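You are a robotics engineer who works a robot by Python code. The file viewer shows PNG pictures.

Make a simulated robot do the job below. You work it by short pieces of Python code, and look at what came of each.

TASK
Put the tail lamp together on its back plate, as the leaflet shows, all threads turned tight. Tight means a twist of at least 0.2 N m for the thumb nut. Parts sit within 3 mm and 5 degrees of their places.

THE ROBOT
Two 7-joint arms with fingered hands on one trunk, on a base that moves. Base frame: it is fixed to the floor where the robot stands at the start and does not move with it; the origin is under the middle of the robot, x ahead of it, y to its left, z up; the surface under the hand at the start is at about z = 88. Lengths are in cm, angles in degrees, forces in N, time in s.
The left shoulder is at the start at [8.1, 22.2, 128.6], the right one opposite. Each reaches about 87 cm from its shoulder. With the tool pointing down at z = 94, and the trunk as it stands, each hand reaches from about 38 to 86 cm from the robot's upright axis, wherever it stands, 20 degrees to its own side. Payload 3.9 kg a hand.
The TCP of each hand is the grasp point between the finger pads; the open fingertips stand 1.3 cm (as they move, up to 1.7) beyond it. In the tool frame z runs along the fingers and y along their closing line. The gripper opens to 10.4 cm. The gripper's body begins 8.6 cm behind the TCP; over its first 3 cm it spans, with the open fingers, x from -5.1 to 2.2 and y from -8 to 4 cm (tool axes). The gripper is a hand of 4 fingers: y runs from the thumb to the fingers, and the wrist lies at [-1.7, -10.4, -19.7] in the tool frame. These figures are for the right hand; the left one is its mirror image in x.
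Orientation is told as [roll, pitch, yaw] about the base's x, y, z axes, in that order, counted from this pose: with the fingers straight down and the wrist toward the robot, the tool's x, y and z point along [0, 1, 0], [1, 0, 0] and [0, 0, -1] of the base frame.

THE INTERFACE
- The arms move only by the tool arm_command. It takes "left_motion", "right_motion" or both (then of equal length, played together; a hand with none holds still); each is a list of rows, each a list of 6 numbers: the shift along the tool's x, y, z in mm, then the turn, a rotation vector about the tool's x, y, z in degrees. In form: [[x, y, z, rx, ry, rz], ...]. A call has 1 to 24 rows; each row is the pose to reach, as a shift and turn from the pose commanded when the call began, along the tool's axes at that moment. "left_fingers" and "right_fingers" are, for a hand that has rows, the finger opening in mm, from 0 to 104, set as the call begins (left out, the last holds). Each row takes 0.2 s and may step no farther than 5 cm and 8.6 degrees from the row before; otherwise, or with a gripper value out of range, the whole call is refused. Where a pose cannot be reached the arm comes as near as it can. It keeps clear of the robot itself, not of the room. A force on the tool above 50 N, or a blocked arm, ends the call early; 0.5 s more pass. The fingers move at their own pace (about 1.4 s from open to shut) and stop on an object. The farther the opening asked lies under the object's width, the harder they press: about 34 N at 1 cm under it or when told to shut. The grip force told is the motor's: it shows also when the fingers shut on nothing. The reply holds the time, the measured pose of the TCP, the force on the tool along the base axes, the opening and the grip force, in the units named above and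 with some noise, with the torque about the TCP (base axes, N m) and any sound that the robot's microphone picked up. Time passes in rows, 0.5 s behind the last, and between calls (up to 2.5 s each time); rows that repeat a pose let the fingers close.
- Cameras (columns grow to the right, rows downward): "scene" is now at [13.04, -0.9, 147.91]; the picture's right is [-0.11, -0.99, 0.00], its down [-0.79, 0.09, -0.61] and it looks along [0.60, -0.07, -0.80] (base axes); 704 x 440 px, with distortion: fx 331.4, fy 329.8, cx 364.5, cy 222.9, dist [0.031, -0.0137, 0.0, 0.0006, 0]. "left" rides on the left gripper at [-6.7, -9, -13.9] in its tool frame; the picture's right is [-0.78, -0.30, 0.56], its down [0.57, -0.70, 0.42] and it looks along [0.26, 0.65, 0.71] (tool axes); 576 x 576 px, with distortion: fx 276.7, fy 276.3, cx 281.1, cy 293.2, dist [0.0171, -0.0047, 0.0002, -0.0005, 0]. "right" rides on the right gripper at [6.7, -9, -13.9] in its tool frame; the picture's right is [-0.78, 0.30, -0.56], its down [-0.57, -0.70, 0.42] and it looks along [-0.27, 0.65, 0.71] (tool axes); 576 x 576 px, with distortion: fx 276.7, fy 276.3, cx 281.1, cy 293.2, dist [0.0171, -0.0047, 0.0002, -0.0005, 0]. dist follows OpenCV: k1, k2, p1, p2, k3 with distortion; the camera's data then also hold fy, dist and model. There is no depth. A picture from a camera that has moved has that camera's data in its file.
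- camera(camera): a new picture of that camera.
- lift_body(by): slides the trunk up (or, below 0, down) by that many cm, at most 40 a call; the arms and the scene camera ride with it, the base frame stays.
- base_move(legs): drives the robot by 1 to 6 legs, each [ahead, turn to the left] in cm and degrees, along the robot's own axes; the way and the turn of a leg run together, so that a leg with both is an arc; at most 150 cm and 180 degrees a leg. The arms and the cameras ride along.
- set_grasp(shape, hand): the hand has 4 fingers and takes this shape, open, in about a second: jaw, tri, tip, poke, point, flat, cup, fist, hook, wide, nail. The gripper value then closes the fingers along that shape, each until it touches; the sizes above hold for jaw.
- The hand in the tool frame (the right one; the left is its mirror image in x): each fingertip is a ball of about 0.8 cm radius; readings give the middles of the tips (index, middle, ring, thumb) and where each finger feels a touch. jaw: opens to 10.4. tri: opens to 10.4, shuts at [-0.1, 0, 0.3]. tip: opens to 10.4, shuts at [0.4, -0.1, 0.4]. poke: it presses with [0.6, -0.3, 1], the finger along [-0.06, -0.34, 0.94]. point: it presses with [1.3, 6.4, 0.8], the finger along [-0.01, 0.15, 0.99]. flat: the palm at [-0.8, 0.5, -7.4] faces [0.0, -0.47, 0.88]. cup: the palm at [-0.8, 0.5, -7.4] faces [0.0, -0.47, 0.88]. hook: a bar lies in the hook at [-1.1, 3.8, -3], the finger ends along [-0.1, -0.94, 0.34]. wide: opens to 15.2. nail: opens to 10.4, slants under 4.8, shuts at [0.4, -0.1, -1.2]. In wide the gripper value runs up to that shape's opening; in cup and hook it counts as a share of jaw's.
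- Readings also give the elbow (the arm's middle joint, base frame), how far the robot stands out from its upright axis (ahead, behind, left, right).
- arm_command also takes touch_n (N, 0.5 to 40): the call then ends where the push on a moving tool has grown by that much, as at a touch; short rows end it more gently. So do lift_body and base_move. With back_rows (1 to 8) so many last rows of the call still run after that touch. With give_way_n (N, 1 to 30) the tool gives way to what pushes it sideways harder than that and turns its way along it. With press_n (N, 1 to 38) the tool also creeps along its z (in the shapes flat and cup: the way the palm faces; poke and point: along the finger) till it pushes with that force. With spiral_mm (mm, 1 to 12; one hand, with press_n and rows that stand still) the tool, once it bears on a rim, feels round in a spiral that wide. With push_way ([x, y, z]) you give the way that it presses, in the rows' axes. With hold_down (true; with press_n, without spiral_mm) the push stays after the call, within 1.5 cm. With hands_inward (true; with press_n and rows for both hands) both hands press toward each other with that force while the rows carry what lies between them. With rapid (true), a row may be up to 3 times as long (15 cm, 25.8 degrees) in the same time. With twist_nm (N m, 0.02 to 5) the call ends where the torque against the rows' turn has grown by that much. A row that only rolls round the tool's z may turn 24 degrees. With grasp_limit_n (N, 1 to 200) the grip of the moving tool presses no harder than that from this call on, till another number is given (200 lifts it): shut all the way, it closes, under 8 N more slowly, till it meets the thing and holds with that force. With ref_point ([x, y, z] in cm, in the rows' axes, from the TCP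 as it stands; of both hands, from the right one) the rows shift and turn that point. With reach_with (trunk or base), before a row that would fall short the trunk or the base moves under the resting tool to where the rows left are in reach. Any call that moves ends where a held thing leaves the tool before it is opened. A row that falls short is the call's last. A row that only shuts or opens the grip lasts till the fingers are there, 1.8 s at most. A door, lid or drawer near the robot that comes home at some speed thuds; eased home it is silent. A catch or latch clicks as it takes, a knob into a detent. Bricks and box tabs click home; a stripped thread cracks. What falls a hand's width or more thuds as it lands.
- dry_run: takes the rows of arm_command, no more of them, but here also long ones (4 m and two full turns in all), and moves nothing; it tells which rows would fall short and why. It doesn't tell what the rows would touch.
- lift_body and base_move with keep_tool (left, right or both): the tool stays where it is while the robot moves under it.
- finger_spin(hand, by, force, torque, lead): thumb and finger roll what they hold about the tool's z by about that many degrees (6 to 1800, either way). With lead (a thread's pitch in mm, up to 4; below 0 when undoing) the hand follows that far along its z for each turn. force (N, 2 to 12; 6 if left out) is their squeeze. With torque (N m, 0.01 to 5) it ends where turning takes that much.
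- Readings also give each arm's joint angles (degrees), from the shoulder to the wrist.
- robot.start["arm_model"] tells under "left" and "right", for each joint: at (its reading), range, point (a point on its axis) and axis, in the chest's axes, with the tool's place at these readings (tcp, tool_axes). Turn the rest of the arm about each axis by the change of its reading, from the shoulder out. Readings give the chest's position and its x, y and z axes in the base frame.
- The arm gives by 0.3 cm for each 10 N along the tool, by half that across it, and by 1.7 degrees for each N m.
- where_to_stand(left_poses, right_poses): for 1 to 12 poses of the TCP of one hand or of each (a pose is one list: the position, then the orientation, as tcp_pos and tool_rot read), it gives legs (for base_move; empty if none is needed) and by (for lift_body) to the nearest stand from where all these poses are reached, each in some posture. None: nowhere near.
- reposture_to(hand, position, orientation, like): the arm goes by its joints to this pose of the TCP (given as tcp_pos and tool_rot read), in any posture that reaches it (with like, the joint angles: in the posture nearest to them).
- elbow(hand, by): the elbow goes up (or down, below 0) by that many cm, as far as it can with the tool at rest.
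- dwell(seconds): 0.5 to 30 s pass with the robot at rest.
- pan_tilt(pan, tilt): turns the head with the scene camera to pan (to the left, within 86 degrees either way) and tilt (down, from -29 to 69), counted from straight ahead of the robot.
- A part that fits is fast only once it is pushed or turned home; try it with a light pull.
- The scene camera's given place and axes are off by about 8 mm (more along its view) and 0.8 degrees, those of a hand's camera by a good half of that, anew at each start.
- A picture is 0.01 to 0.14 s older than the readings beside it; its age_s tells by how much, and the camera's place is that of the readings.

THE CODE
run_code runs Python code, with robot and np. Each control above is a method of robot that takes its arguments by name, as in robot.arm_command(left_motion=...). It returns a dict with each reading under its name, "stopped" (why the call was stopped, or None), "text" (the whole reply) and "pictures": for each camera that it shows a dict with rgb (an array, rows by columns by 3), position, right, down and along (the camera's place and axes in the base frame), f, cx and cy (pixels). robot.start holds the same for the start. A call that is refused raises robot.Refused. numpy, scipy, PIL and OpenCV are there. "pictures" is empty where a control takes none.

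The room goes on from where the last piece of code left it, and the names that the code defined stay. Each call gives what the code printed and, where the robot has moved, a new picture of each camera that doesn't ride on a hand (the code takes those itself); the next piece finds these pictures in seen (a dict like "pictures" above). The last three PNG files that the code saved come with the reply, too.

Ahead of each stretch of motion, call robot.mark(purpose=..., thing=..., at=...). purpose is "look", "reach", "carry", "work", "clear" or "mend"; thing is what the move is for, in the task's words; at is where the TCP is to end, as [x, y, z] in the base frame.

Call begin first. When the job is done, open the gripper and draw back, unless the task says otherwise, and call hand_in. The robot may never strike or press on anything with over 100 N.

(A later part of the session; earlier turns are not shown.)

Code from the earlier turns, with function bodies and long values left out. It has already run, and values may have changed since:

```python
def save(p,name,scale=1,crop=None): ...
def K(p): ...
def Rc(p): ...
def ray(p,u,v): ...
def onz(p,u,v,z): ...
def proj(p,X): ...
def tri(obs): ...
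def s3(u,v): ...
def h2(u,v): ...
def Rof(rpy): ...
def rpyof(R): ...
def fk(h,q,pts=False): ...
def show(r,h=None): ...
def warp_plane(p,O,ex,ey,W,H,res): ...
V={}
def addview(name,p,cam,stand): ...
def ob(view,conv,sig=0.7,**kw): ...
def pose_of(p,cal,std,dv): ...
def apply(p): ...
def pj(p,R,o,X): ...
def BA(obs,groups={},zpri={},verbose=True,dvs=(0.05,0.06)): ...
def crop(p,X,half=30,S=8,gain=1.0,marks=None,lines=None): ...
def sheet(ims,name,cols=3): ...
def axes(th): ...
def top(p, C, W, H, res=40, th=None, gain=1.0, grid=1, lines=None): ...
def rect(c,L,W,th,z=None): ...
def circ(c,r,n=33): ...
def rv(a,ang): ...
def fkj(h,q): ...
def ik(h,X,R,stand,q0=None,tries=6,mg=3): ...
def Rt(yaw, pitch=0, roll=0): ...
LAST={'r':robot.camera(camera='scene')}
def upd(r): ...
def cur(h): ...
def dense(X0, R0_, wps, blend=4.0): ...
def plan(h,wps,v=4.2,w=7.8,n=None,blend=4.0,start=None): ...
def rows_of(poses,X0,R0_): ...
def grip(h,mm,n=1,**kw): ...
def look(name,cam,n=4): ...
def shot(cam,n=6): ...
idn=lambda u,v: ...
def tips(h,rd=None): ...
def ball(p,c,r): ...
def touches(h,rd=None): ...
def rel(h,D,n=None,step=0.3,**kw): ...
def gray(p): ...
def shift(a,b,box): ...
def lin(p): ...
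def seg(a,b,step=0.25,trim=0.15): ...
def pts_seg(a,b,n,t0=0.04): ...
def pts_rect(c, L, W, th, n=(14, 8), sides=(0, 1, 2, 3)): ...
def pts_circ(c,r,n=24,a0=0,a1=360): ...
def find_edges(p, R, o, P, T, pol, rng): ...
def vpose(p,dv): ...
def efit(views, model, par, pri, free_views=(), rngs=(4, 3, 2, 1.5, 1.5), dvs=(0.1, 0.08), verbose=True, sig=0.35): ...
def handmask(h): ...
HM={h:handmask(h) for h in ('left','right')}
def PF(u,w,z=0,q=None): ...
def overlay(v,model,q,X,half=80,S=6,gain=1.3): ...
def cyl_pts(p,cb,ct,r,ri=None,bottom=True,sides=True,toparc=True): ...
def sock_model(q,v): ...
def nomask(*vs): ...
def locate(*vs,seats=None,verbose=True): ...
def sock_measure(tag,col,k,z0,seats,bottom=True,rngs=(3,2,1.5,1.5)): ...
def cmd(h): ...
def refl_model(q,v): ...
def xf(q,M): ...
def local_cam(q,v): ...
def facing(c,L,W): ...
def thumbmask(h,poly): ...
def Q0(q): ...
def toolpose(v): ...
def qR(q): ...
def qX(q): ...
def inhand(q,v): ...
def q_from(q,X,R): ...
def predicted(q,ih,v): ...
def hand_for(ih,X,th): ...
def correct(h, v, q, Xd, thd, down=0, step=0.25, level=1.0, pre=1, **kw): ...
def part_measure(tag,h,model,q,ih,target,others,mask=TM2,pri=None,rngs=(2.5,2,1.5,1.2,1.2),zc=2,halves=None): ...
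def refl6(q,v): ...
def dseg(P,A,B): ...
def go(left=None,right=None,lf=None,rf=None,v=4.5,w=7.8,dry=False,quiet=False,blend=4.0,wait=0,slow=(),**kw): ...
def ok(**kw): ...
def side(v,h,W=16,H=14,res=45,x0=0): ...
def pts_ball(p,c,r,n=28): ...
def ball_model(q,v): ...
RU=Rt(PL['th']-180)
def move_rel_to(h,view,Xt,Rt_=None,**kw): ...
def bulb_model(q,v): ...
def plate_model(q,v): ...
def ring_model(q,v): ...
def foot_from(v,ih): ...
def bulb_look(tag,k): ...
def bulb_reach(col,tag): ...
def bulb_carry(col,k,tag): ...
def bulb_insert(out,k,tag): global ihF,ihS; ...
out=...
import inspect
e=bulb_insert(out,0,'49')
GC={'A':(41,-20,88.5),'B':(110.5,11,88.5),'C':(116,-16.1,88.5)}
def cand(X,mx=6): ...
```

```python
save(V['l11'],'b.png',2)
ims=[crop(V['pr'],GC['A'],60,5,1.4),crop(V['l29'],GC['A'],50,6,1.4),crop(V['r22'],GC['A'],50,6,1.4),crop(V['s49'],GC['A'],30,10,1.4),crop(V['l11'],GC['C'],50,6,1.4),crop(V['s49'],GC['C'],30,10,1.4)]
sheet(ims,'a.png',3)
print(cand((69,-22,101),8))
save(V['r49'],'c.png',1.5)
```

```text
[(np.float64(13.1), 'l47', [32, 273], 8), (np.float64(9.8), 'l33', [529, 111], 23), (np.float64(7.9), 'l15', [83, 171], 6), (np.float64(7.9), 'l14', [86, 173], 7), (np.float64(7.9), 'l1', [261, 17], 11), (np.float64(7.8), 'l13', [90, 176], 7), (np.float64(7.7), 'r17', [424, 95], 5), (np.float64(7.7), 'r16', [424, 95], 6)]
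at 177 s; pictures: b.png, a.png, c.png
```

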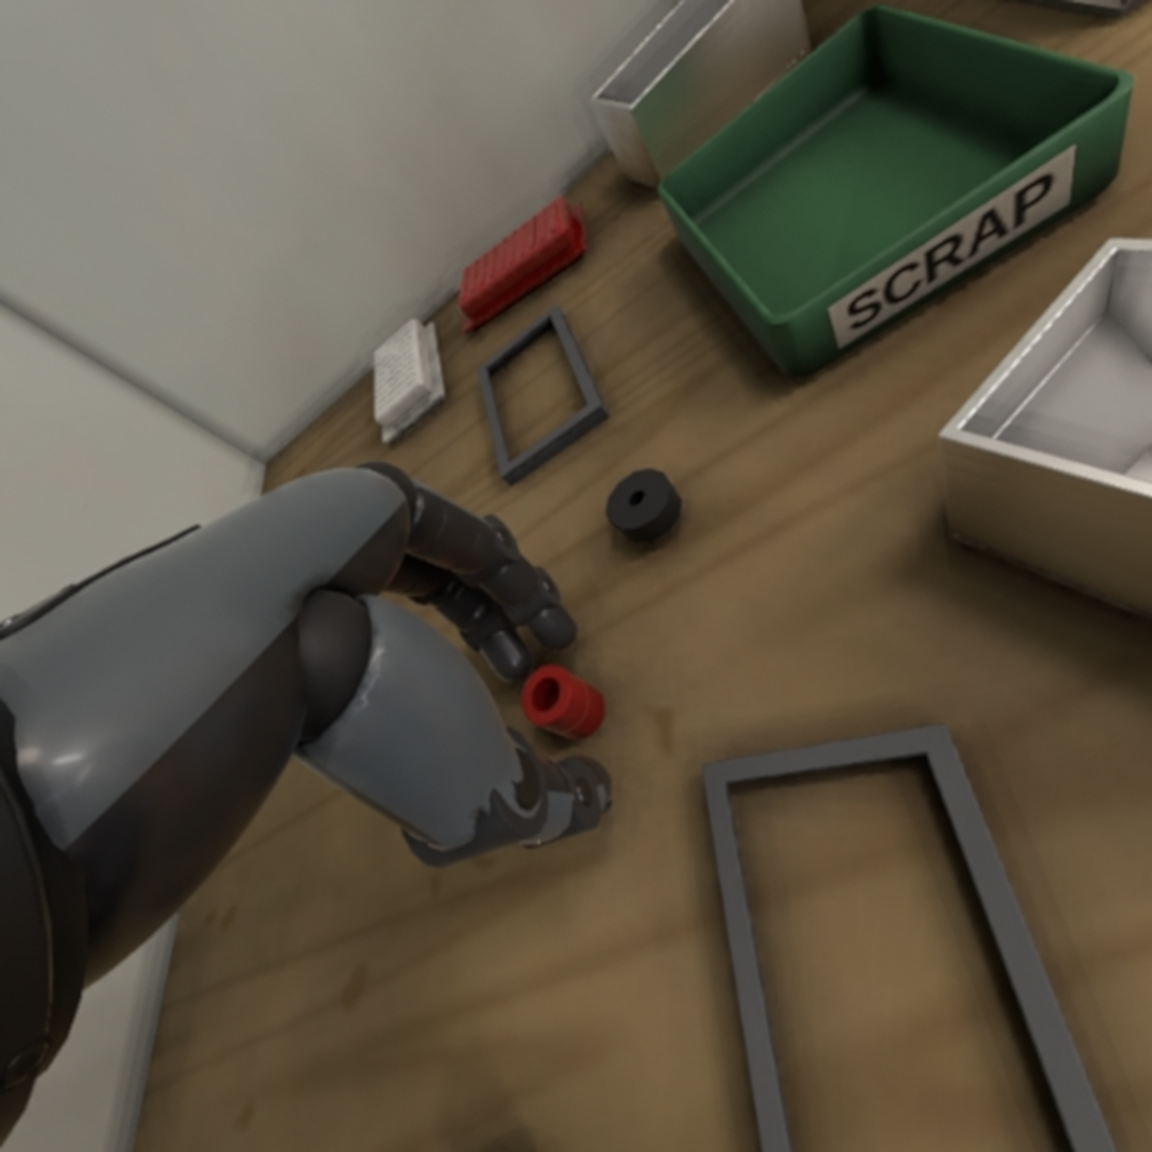

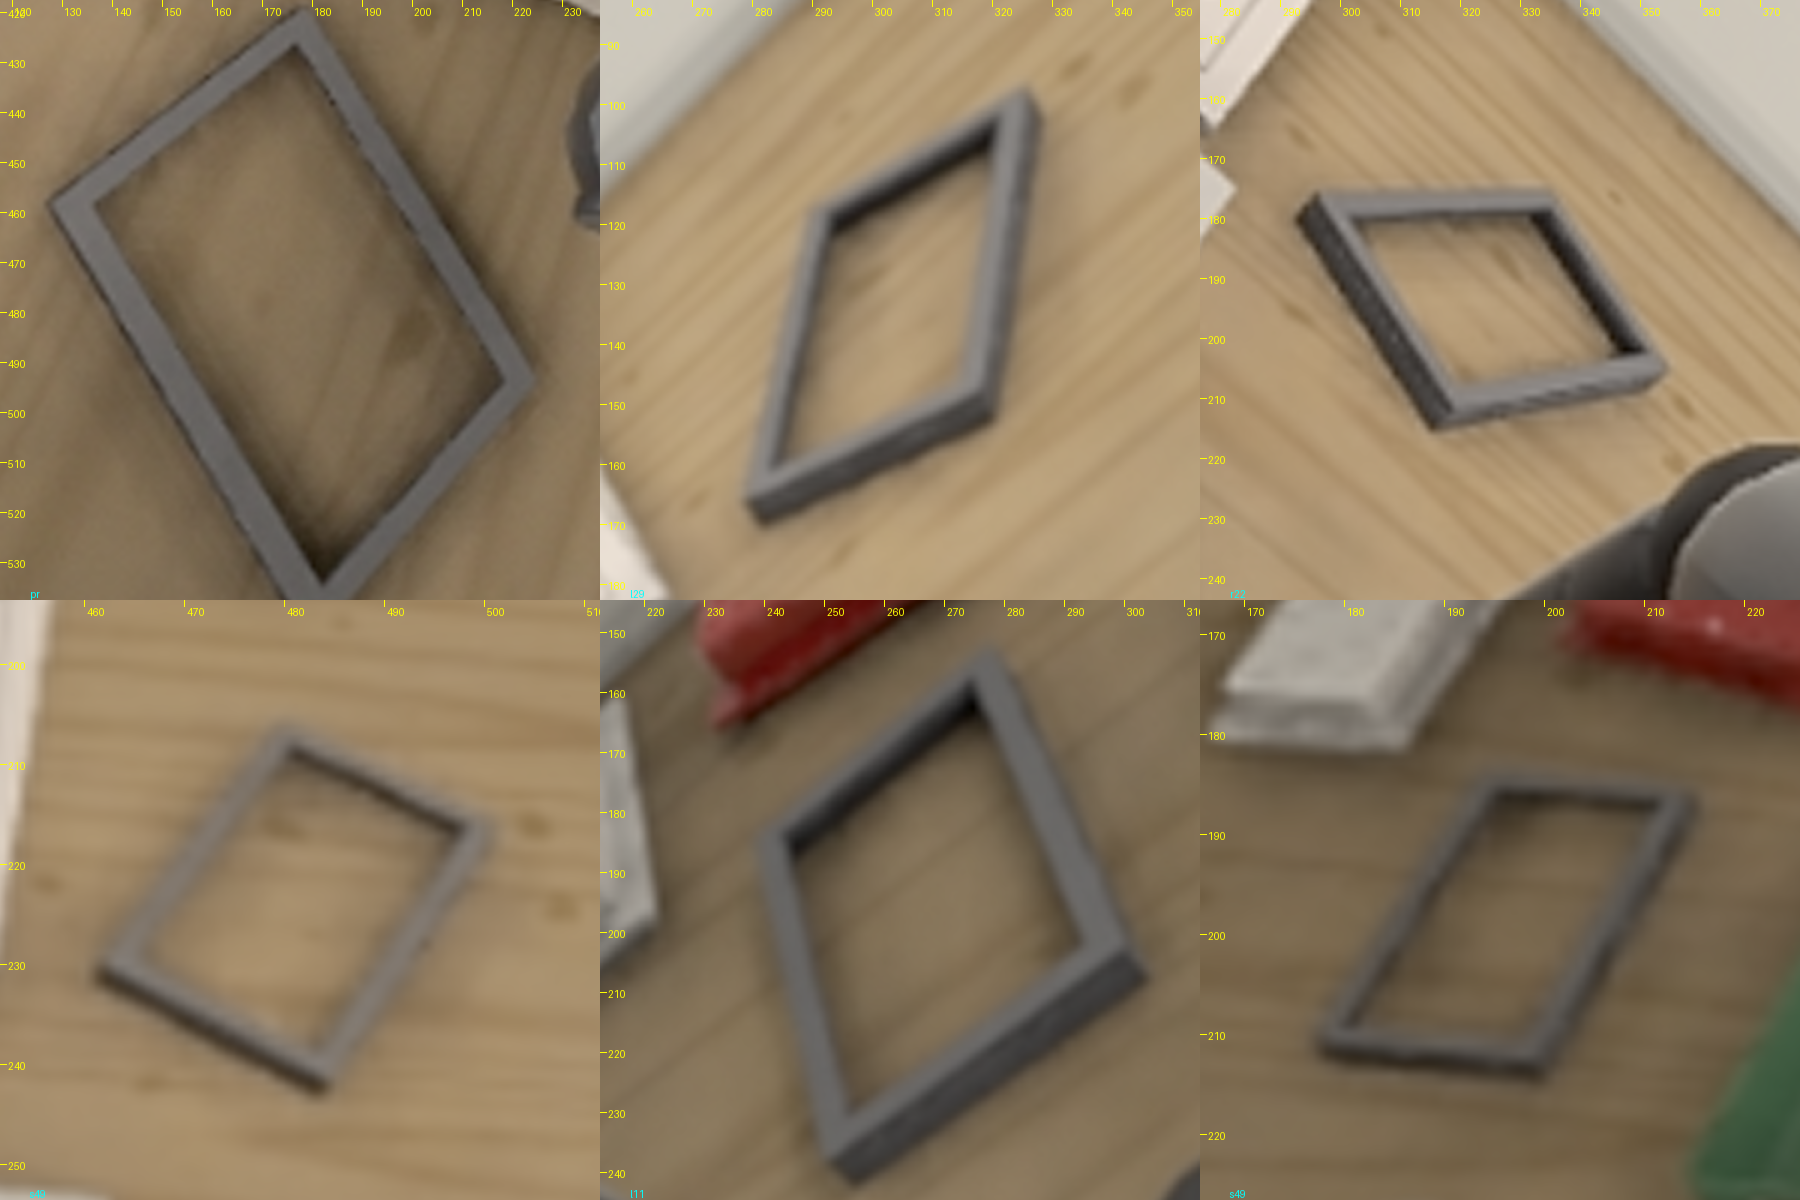

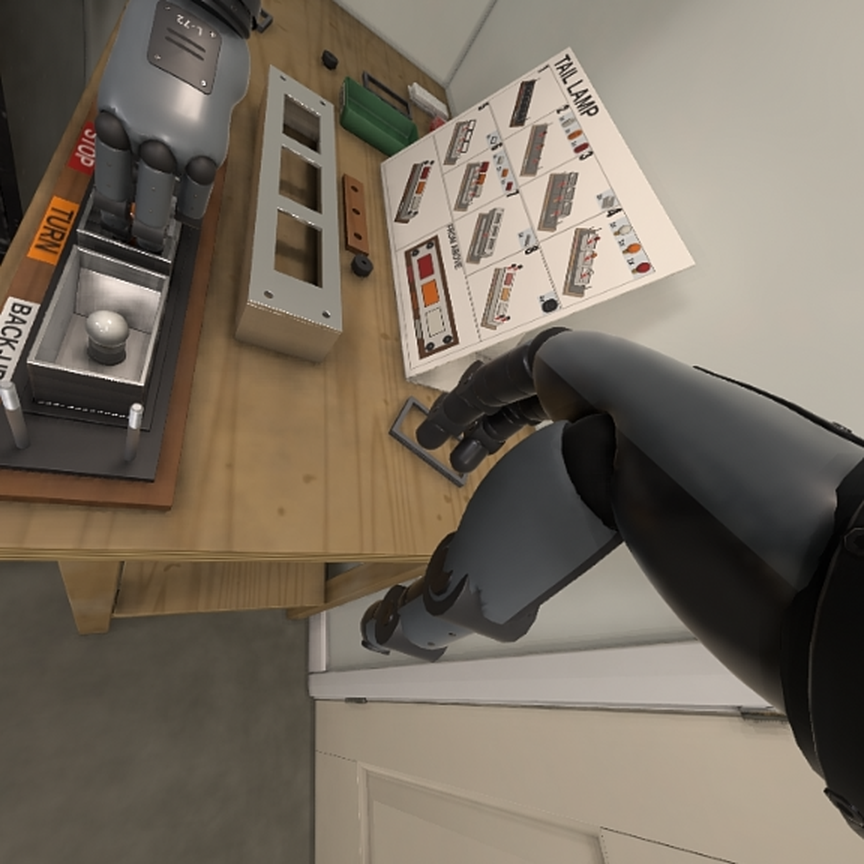

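```python
GREY=(-1.0,0,1.0)
def gask6(q,v):
    L,W,H,t=q['L'],q['W'],q['H'],q['t'];c=local_cam(q,v);pol=q.get('pol',GREY);ms=q.get('ms',5)
    neg=lambda p:(-p if np.isscalar(p) else tuple(-np.array(p)))
    f=facing(c,L-2,W-2);nf=[i for i in range(4) if i not in f];M=[]
    if nf: M.append((*pts_rect([0,0,H],L,W,0,(20,12),nf),pol,ms))
    if f: M.append((*pts_rect([0,0,0],L,W,0,(20,12),f),pol,ms))
    fi=facing(c,L-2*t-2,W-2*t-2)   # camera beyond this inner side: its top edge is the outline
    nfi=[i for i in range(4) if i not in fi]
    if fi: M.append((*pts_rect([0,0,H],L-2*t,W-2*t,0,(20,12),fi),neg(pol),ms))
    if nfi:
        if q.get('inb',1): M.append((*pts_rect([0,0,0],L-2*t,W-2*t,0,(20,12),nfi),neg(pol),ms))
        M.append((*pts_rect([0,0,H],L-2*t,W-2*t,0,(20,12),nfi),-1,6))
    return xf(q,M)
G0=dict(L=9.85,W=5.75,H=.5,t=.6,rx=0,ry=0,z=87.97)
GQ={}
vsA=['pr','l29','l25','r22','r20','l37','s49','s37','s30']
with nomask(*vsA):
    GQ['A']=efit(vsA,gask6,Q0({**G0,'x':41,'y':-20,'th':64}),dict(x=1,y=1,th=3,z=.1,L=.2,W=.2,H=.1,t=.1),rngs=(5,4,3,2,1.5,1.5))
sheet([overlay(v,gask6,GQ['A'],qX(GQ['A']),hf,600//(2*hf)) for v,hf in zip(vsA,(75,50,50,50,50,50,30,30,30))],'a.png',3)
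vsB=['l11','l7','l1','pl5','s30']
sheet([overlay(v,gask6,Q0({**G0,'x':110.5,'y':11,'th':81}),GC['B'],hf,600//(2*hf)) for v,hf in zip(vsB,(150,75,75,50,30))],'b.png',3)
```

```text
Traceback (most recent call last):
  File "code87", line 19, in <module>
    GQ['A']=efit(vsA,gask6,Q0({**G0,'x':41,'y':-20,'th':64}),dict(x=1,y=1,th=3,z=.1,L=.2,W=.2,H=.1,t=.1),rngs=(5,4,3,2,1.5,1.5))
            ~~~~^^^^^^^^^^^^^^^^^^^^^^^^^^^^^^^^^^^^^^^^^^^^^^^^^^^^^^^^^^^^^^^^^^^^^^^^^^^^^^^^^^^^^^^^^^^^^^^^^^^^^^^^^^^^^^^^
  File "code27", line 50, in efit
    rl=res(x);r0=np.concatenate(rl);J=np.zeros((len(r0),len(x)));st_=np.r_[0,np.cumsum([len(a) for a in rl])]
  File "code27", line 47, in res
    out.append(((pj(V[v],R,o,P)-q)*n).sum(1)[ok])
                 ~~~~~~~~~~~~~~^~
ValueError: operands could not be broadcast together with shapes (180,2) (160,2)
at 177 s; pictures: none, as the robot has not moved
```

```python
def gask6(q,v):
    L,W,H,t=q['L'],q['W'],q['H'],q['t'];c=local_cam(q,v);pol=q.get('pol',GREY);ms=q.get('ms',5)
    neg=lambda p:(-p if np.isscalar(p) else tuple(-np.array(p)))
    f=facing(c,9.85-2,5.75-2);nf=[i for i in range(4) if i not in f];M=[]
    if nf: M.append((*pts_rect([0,0,H],L,W,0,(20,12),nf),pol,ms))
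    if f: M.append((*pts_rect([0,0,0],L,W,0,(20,12),f),pol,ms))
    fi=facing(c,8.65-2,4.55-2)
    nfi=[i for i in range(4) if i not in fi]
    if fi: M.append((*pts_rect([0,0,H],L-2*t,W-2*t,0,(20,12),fi),neg(pol),ms))
    if nfi:
        if q.get('inb',1): M.append((*pts_rect([0,0,0],L-2*t,W-2*t,0,(20,12),nfi),neg(pol),ms))
        M.append((*pts_rect([0,0,H],L-2*t,W-2*t,0,(20,12),nfi),-1,6))
    return xf(q,M)
with nomask(*vsA):
    GQ['A']=efit(vsA,gask6,Q0({**G0,'x':41,'y':-20,'th':64}),dict(x=1,y=1,th=3,z=.1,L=.2,W=.2,H=.1,t=.1),rngs=(5,4,3,2,1.5,1.5))
sheet([overlay(v,gask6,GQ['A'],qX(GQ['A']),hf,600//(2*hf)) for v,hf in zip(vsA,(75,50,50,50,50,50,30,30,30))],'a.png',3)
vsB=['l11','l7','l1','pl5','s30']
sheet([overlay(v,gask6,Q0({**G0,'x':110.5,'y':11,'th':81}),GC['B'],hf,600//(2*hf)) for v,hf in zip(vsB,(150,75,75,50,30))],'b.png',3)
```

```text
{'x': '41.154+-0.005', 'y': '-20.000+-0.009', 'th': '62.880+-0.081', 'z': '88.145+-0.011', 'L': '10.299+-0.016', 'W': '6.083+-0.011', 'H': '0.711+-0.012', 't': '0.649+-0.007'}
   pr n 155 in 98 med 0.41 dv [-0.02  0.01  0.01 -0.03 -0.04  0.02]
   l29 n 152 in 126 med 0.29 dv [-0.03 -0.05  0.1   0.   -0.02 -0.05]
   l25 n 153 in 126 med 0.16 dv [ 0.02 -0.02  0.   -0.02  0.   -0.08]
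   r22 n 155 in 122 med 0.28 dv [ 0.02 -0.09 -0.06  0.03 -0.    0.  ]
   r20 n 155 in 128 med 0.19 dv [ 0.02 -0.05 -0.12 -0.    0.    0.02]
   l37 n 145 in 76 med 0.52 dv [-0.04 -0.01 -0.13 -0.   -0.    0.02]
   s49 n 147 in 146 med 0.18 dv None
   s37 n 149 in 147 med 0.19 dv [-0.05  0.02  0.05 -0.   -0.03  0.07]
   s30 n 146 in 146 med 0.11 dv [-0.06 -0.01  0.08  0.04  0.02  0.17]
at 177 s; pictures: a.png, b.png
```

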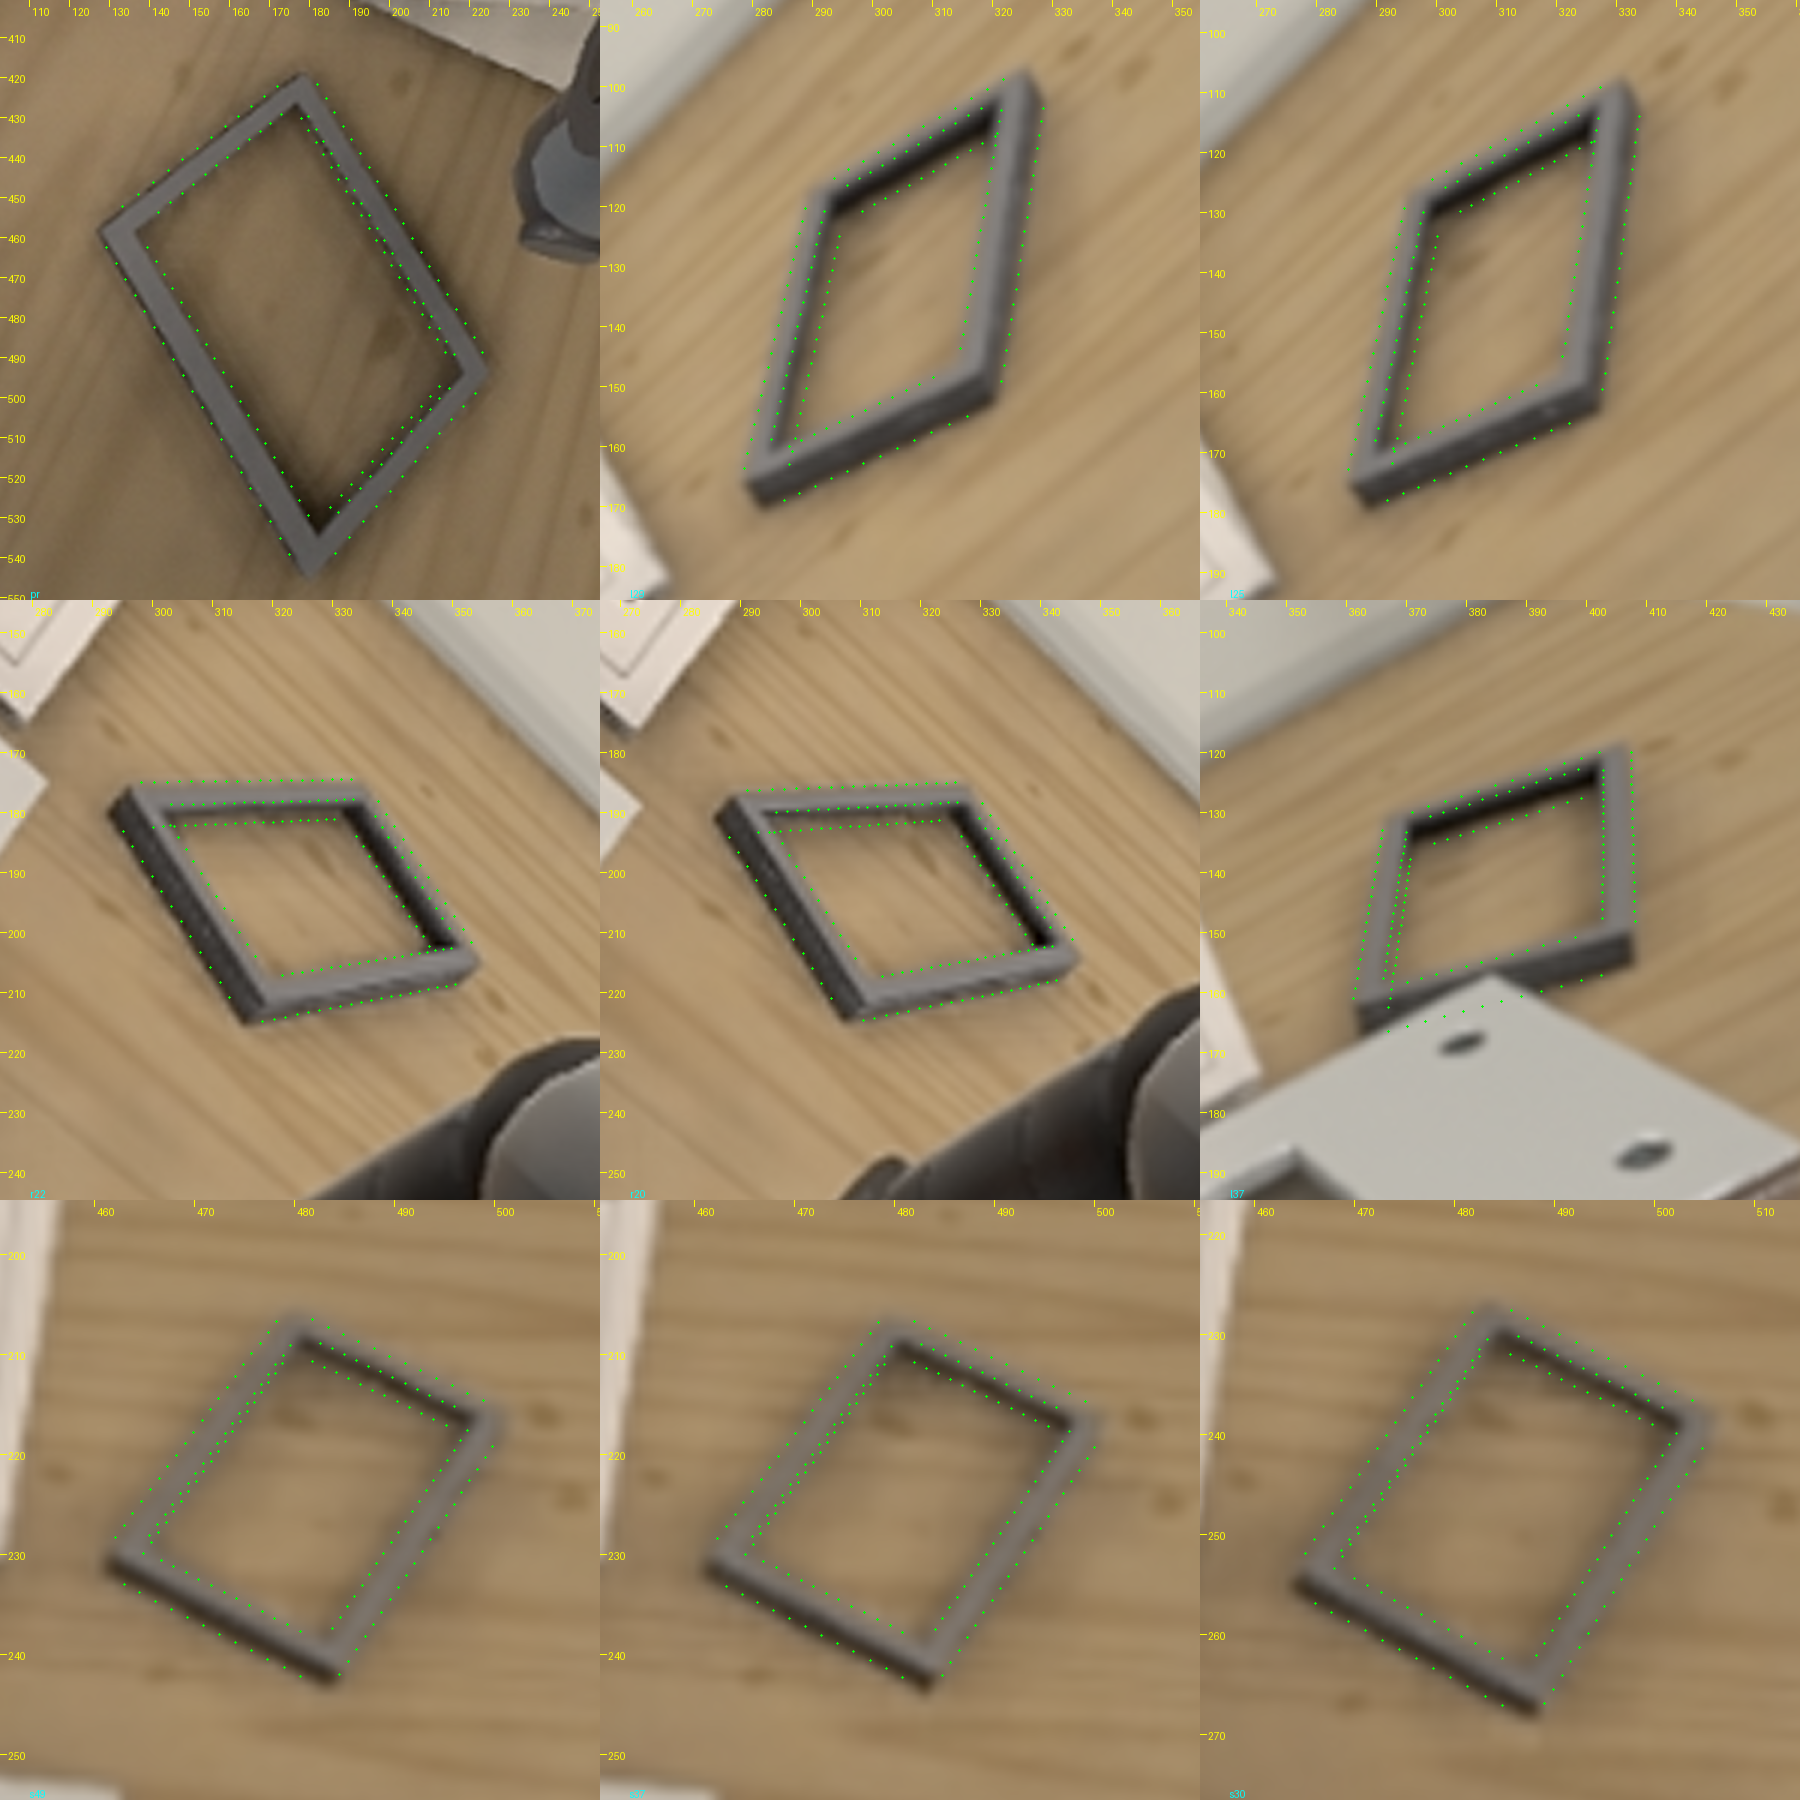

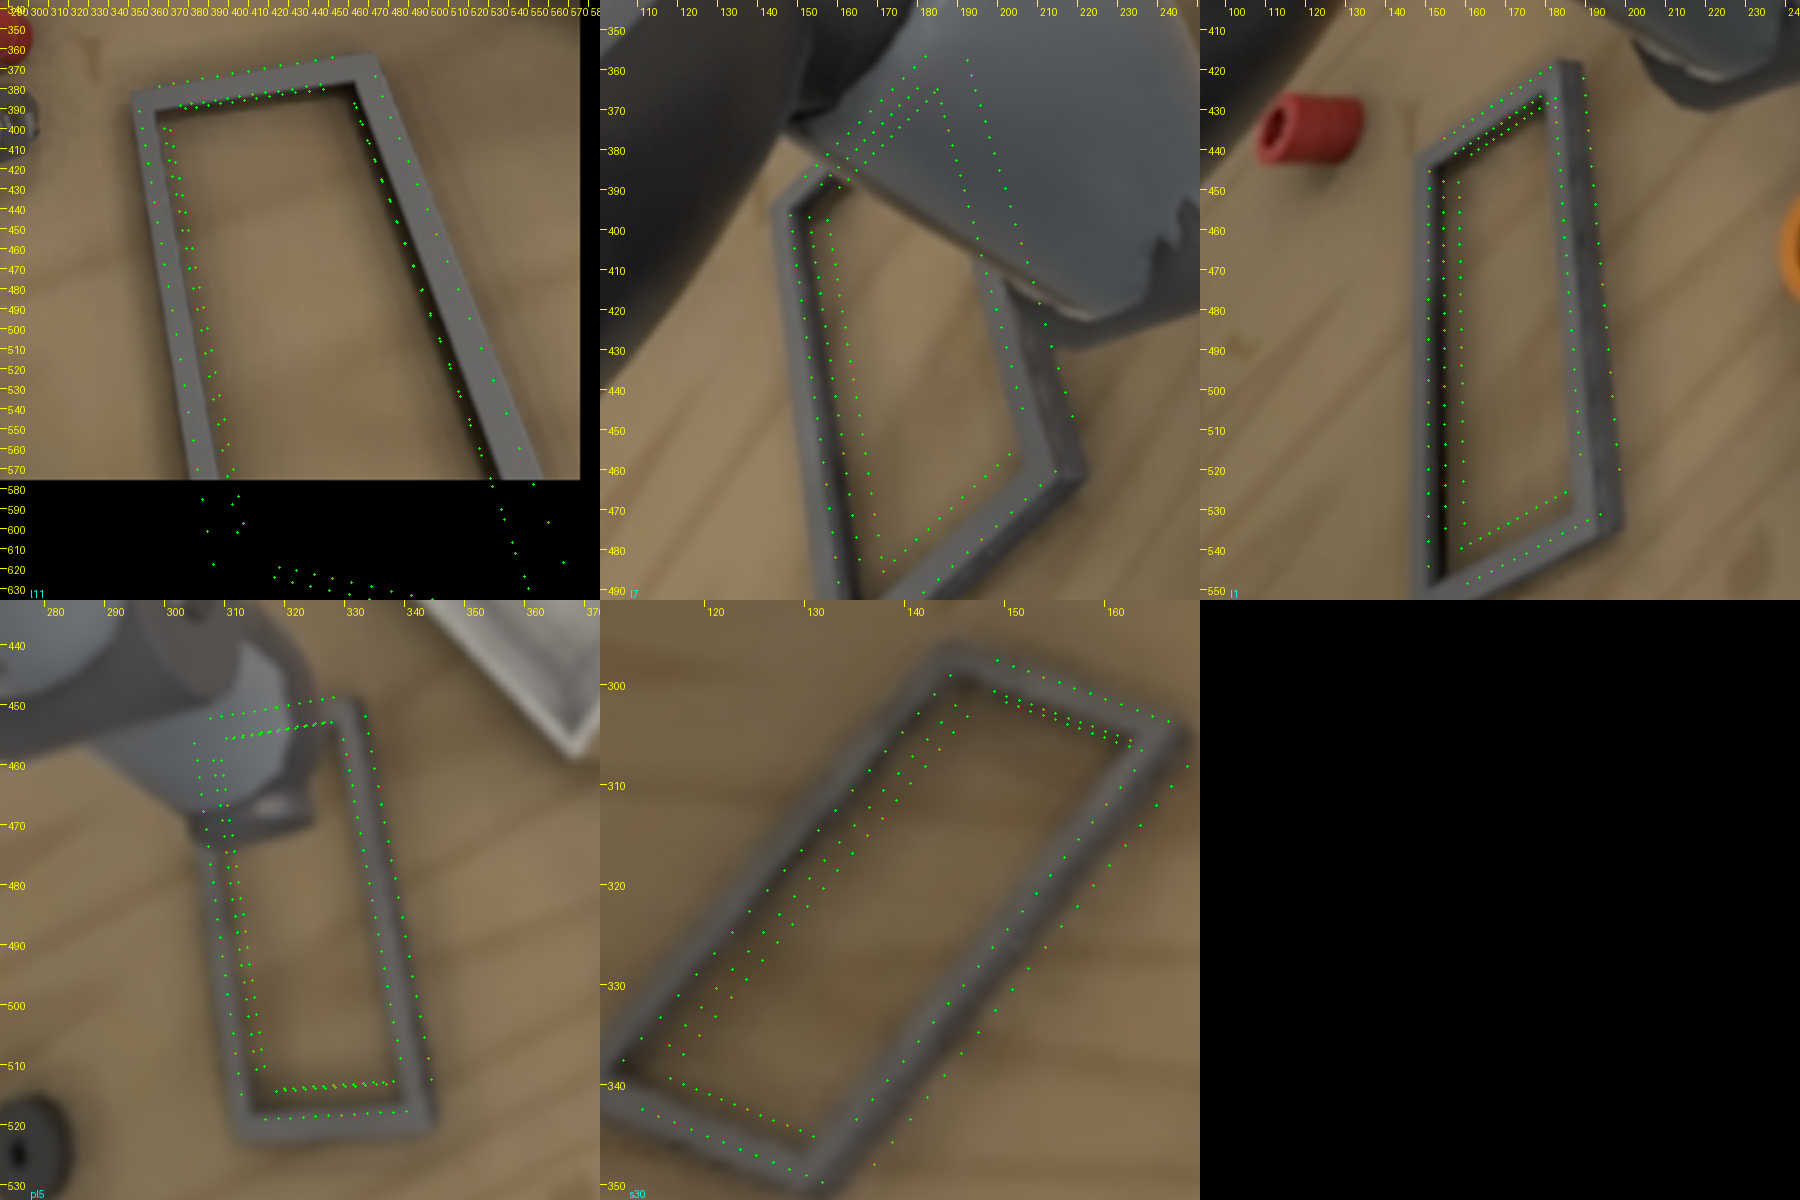

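```python
with nomask(*vsB):
    GQ['B']=efit(['l11','l1','s30'],gask6,Q0({**G0,'x':110.7,'y':11,'th':81,'L':10.2,'W':6,'H':.7,'inb':0}),dict(x=1,y=1,th=3,z=.1,L=.2,W=.2,H=.1,t=.1),free_views=['l11','l1'],rngs=(5,4,3,2,1.5,1.5))
sheet([crop(V['l7'],(158,440),30,10,2.4),crop(V['l1'],(165,440),30,10,2.4),crop(V['l1'],(165,525),30,10,2.4),crop(V['l11'],(450,385),30,10,2.4),crop(V['l2'],GC['B'],60,5,2.4),overlay('l11',gask6,GQ['B'],GC['B'],150,2)],'a.png',3)
print(cand((86,-24,100),8))
sheet([crop(V[v],(83,-22,99),60,7,1.0) for v in ('s49','l1','r16','l18')],'b.png',2)
```

```text
{'x': '110.797+-0.054', 'y': '11.127+-0.025', 'th': '81.090+-0.094', 'z': '88.085+-0.068', 'L': '10.256+-0.028', 'W': '6.035+-0.026', 'H': '0.831+-0.020', 't': '0.602+-0.005'}
   l11 n 85 in 85 med 0.09 dv [-0.29 -0.03  0.13  0.03 -0.04  0.03]
   l1 n 125 in 125 med 0.10 dv [-0.15 -0.07 -0.05  0.02 -0.06  0.04]
   s30 n 126 in 126 med 0.11 dv [-0.06 -0.01  0.08  0.04  0.02  0.17]
[(np.float64(10.3), 'l30', [438, 240], 41), (np.float64(8.3), 'l16', [53, 230], 7), (np.float64(8.2), 'l17', [53, 229], 7), (np.float64(7.9), 'l33', [358, 178], 27), (np.float64(7.6), 'l2', [140, 90], 5), (np.float64(7.2), 'l7', [144, 75], 5), (np.float64(7.0), 'l15', [18, 261], 6), (np.float64(7.0), 'l14', [20, 262], 7)]
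at 177 s; pictures: a.png, b.png
```

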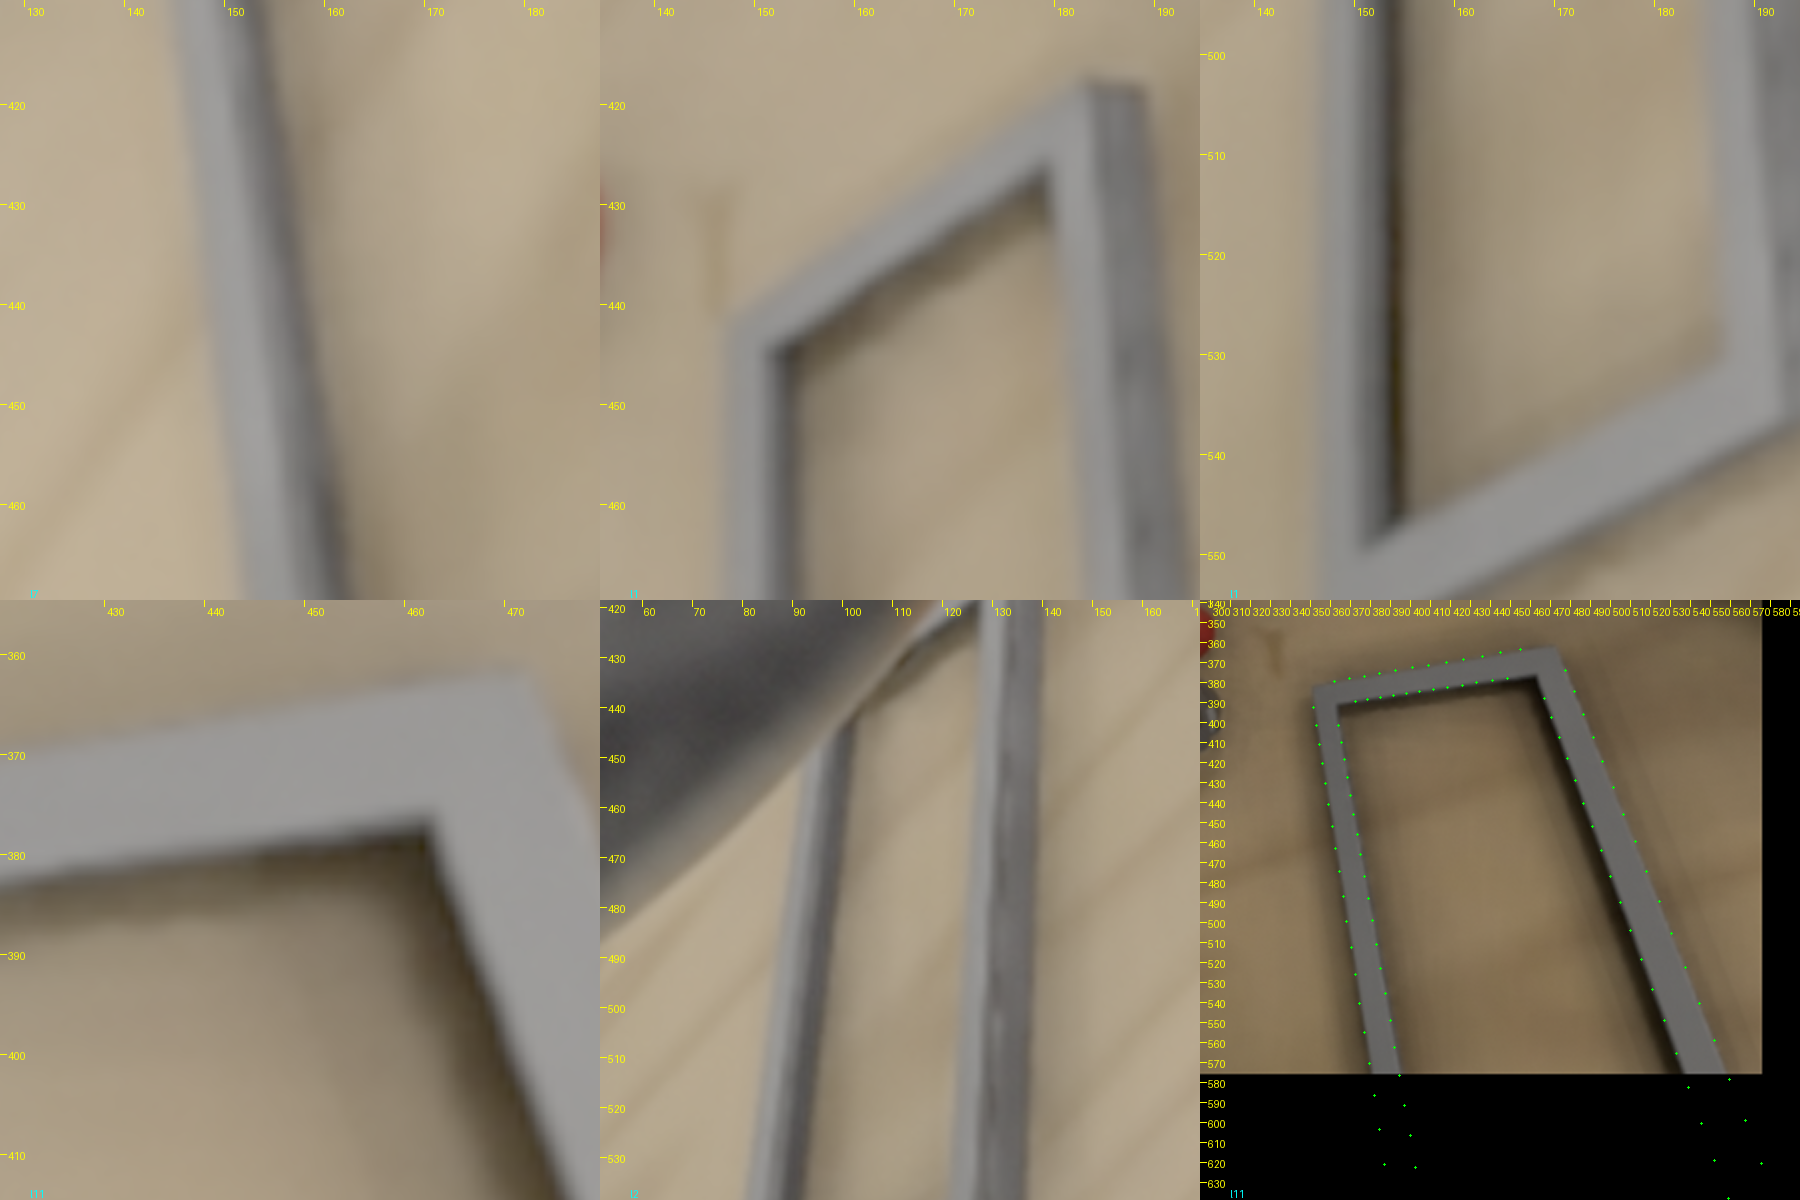

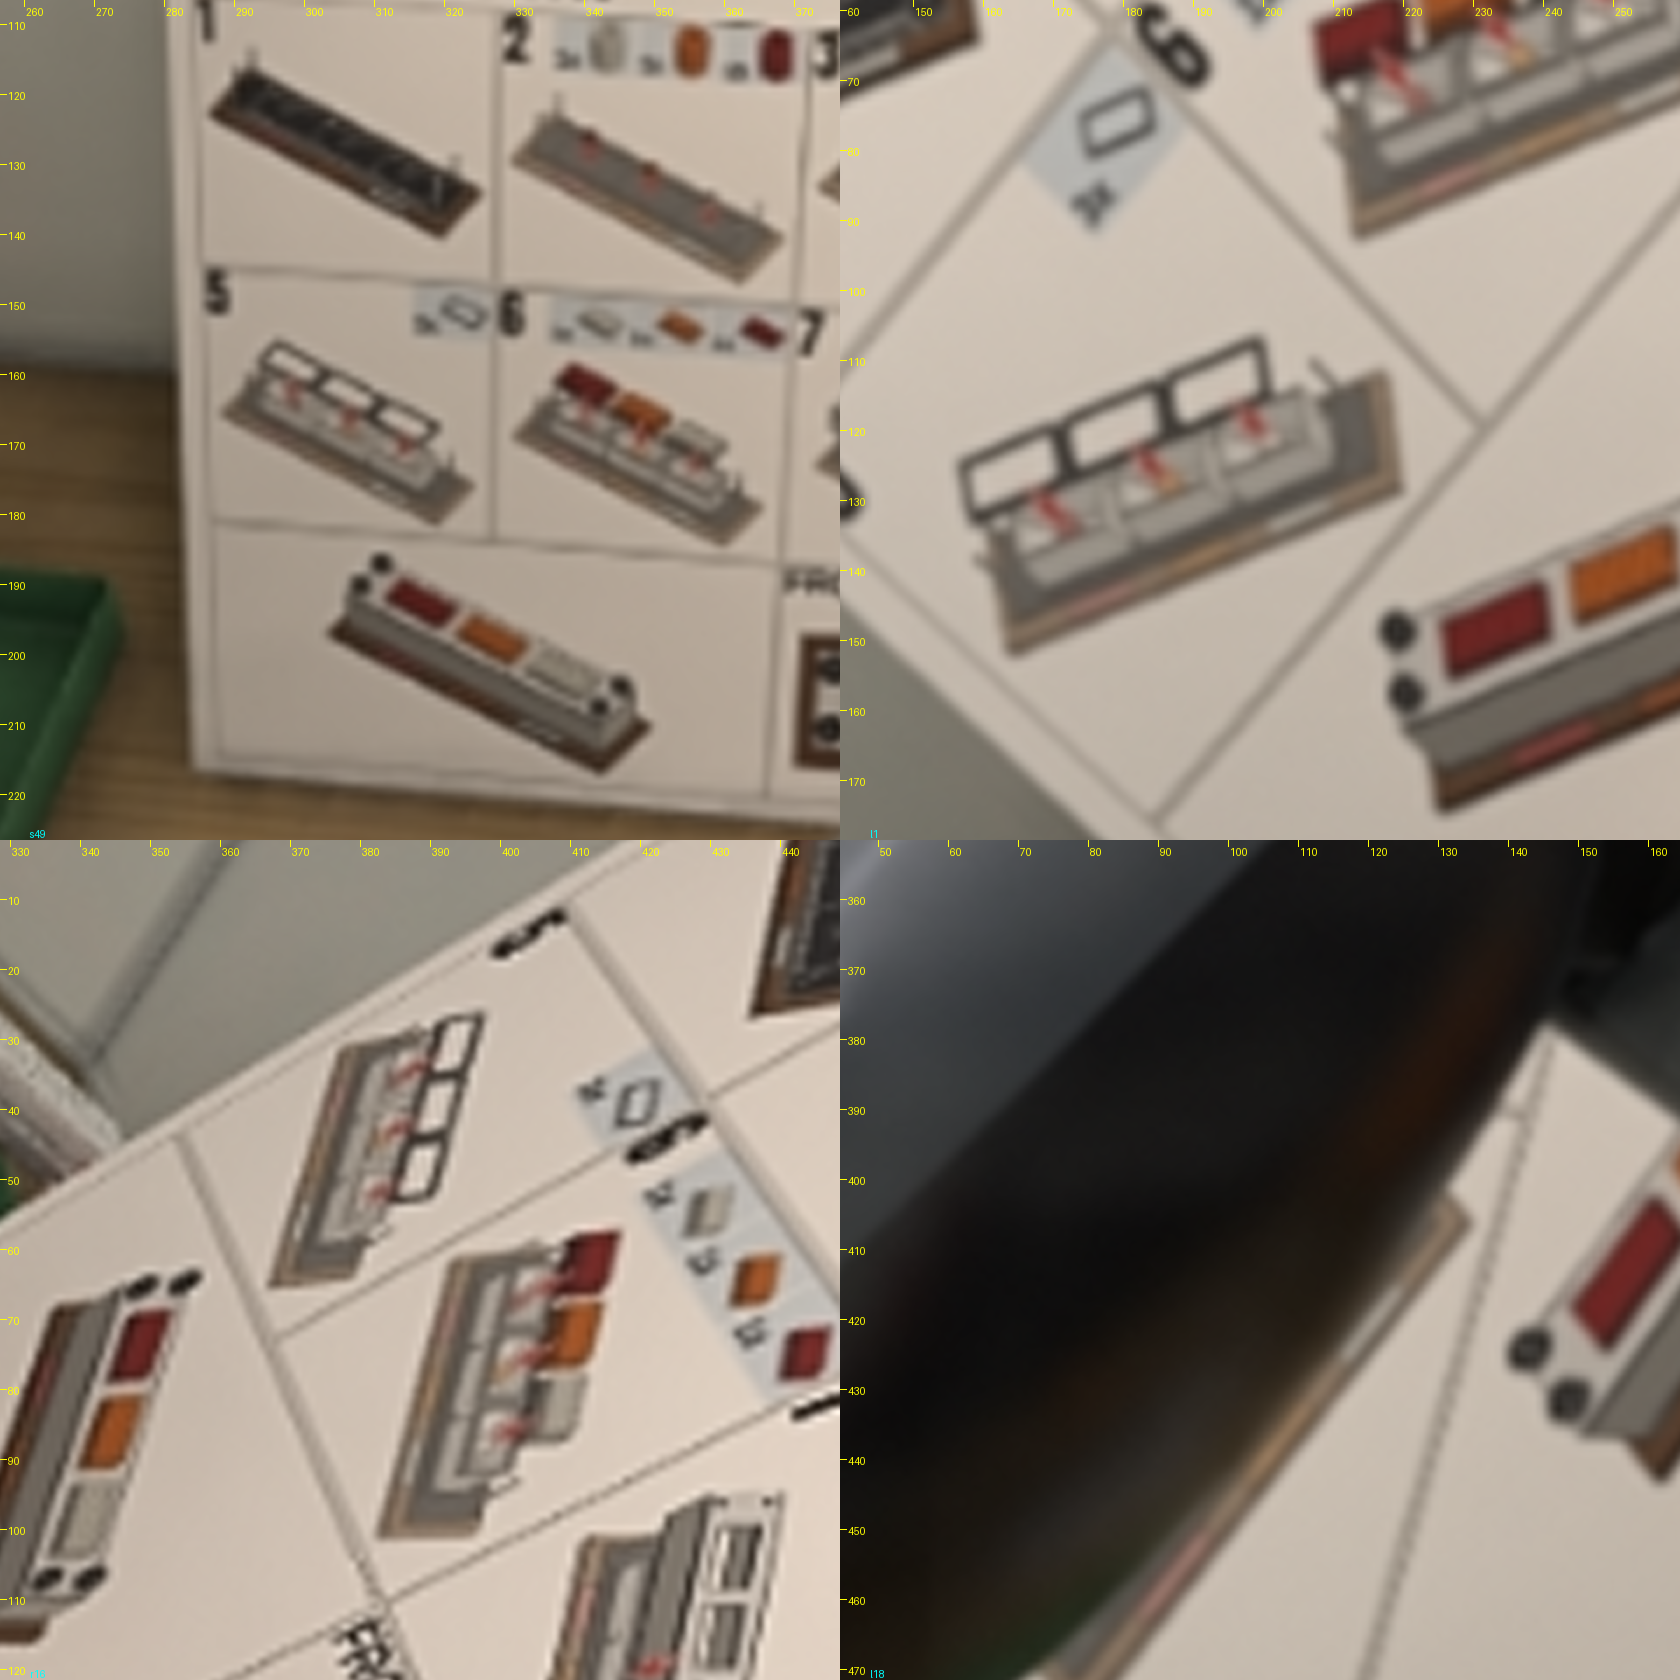

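```python
G0.update(L=10.22,W=6.02,H=.8,t=.6,inb=0,z=88.05)
with nomask('l11','s30','s49','s37','l16'):
    GQ['C']=efit(['l11','s30','s49','s37'],gask6,Q0({**G0,'x':116.2,'y':-16,'th':93.7}),dict(x=1,y=1,th=3,z=.1),rngs=(5,4,3,2,1.5,1.5))
with nomask(*vsA):
    GQ['A']=efit([v for v in vsA if v!='l37'],gask6,Q0({**G0,'x':41.15,'y':-20,'th':63}),dict(x=1,y=1,th=3,z=.1),rngs=(3,2,1.5,1.5))
def dry_at(h,poses,stand,full=False):
    rd=LAST['r'];x0,y0,h0=rd['robot x, y, heading'];z0=rd['chest position'][2]
    x,y,hd,z=stand;Rr=rv([0,0,1],np.radians(h0-hd))
    P=[(Rr@(np.array(X,float)-[x,y,z])+[x0,y0,z0],Rr@R) for X,R in poses]
    X0,R0_=cur(h);d=robot.dry_run(**{h+'_motion':rows_of(P,X0,R0_)})
    t=d['text'];return t if full else ' | '.join(l for l in t.split('\n') if 'fingertips' not in l)[:900]
Xl,Rl=cur('left')
print(dry_at('left',[(Xl+[0,0,8],RU),((85,13,103),Rt(-90)),((110.8,11.1,98),Rt(-9)),((110.8,11.1,89),Rt(-9)),((100,11.1,102),Rt(-30)),(PF(11,0,10),Rt(-86.3)),(PF(11,0,5),Rt(-86.3))],(58.33,52.04,-85.2,134.1),True))
print(dry_at('right',[((41.15,-20,98),Rt(-27)),((41.15,-20,89),Rt(-27)),((41.15,-20,100),Rt(-27)),(PF(-11,0,10),Rt(-86.3)),(PF(-11,0,5),Rt(-86.3))],(58.33,52.04,-85.2,134.1)))
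```

```text
{'x': '115.878+-0.016', 'y': '-15.865+-0.028', 'th': '93.652+-0.154', 'z': '87.955+-0.025'}
   l11 n 112 in 71 med 0.45 dv [-0.29 -0.03  0.13  0.03 -0.04  0.03]
   s30 n 109 in 99 med 0.20 dv [-0.06 -0.01  0.08  0.04  0.02  0.17]
   s49 n 125 in 121 med 0.25 dv None
   s37 n 126 in 126 med 0.11 dv [-0.05  0.02  0.05 -0.   -0.03  0.07]
{'x': '41.152+-0.005', 'y': '-19.999+-0.009', 'th': '62.811+-0.092', 'z': '88.061+-0.008'}
   pr n 124 in 102 med 0.25 dv [-0.02  0.01  0.01 -0.03 -0.04  0.02]
   l29 n 124 in 119 med 0.30 dv [-0.03 -0.05  0.1   0.   -0.02 -0.05]
   l25 n 124 in 121 med 0.12 dv [ 0.02 -0.02  0.   -0.02  0.   -0.08]
   r22 n 125 in 117 med 0.20 dv [ 0.02 -0.09 -0.06  0.03 -0.    0.  ]
   r20 n 125 in 125 med 0.14 dv [ 0.02 -0.05 -0.12 -0.    0.    0.02]
   s49 n 116 in 115 med 0.17 dv None
   s37 n 118 in 111 med 0.27 dv [-0.05  0.02  0.05 -0.   -0.03  0.07]
   s30 n 115 in 115 med 0.14 dv [-0.06 -0.01  0.08  0.04  0.02  0.17]
every row is in reach
left fingertips at the last pose, as now bent (base frame): [[61.0, 9.9, 94.5], [62.9, 10.2, 94.5], [64.7, 12.1, 101.4], [61.6, 13.2, 94.7]]
every row is in reach
at 177 s; pictures: scene
```

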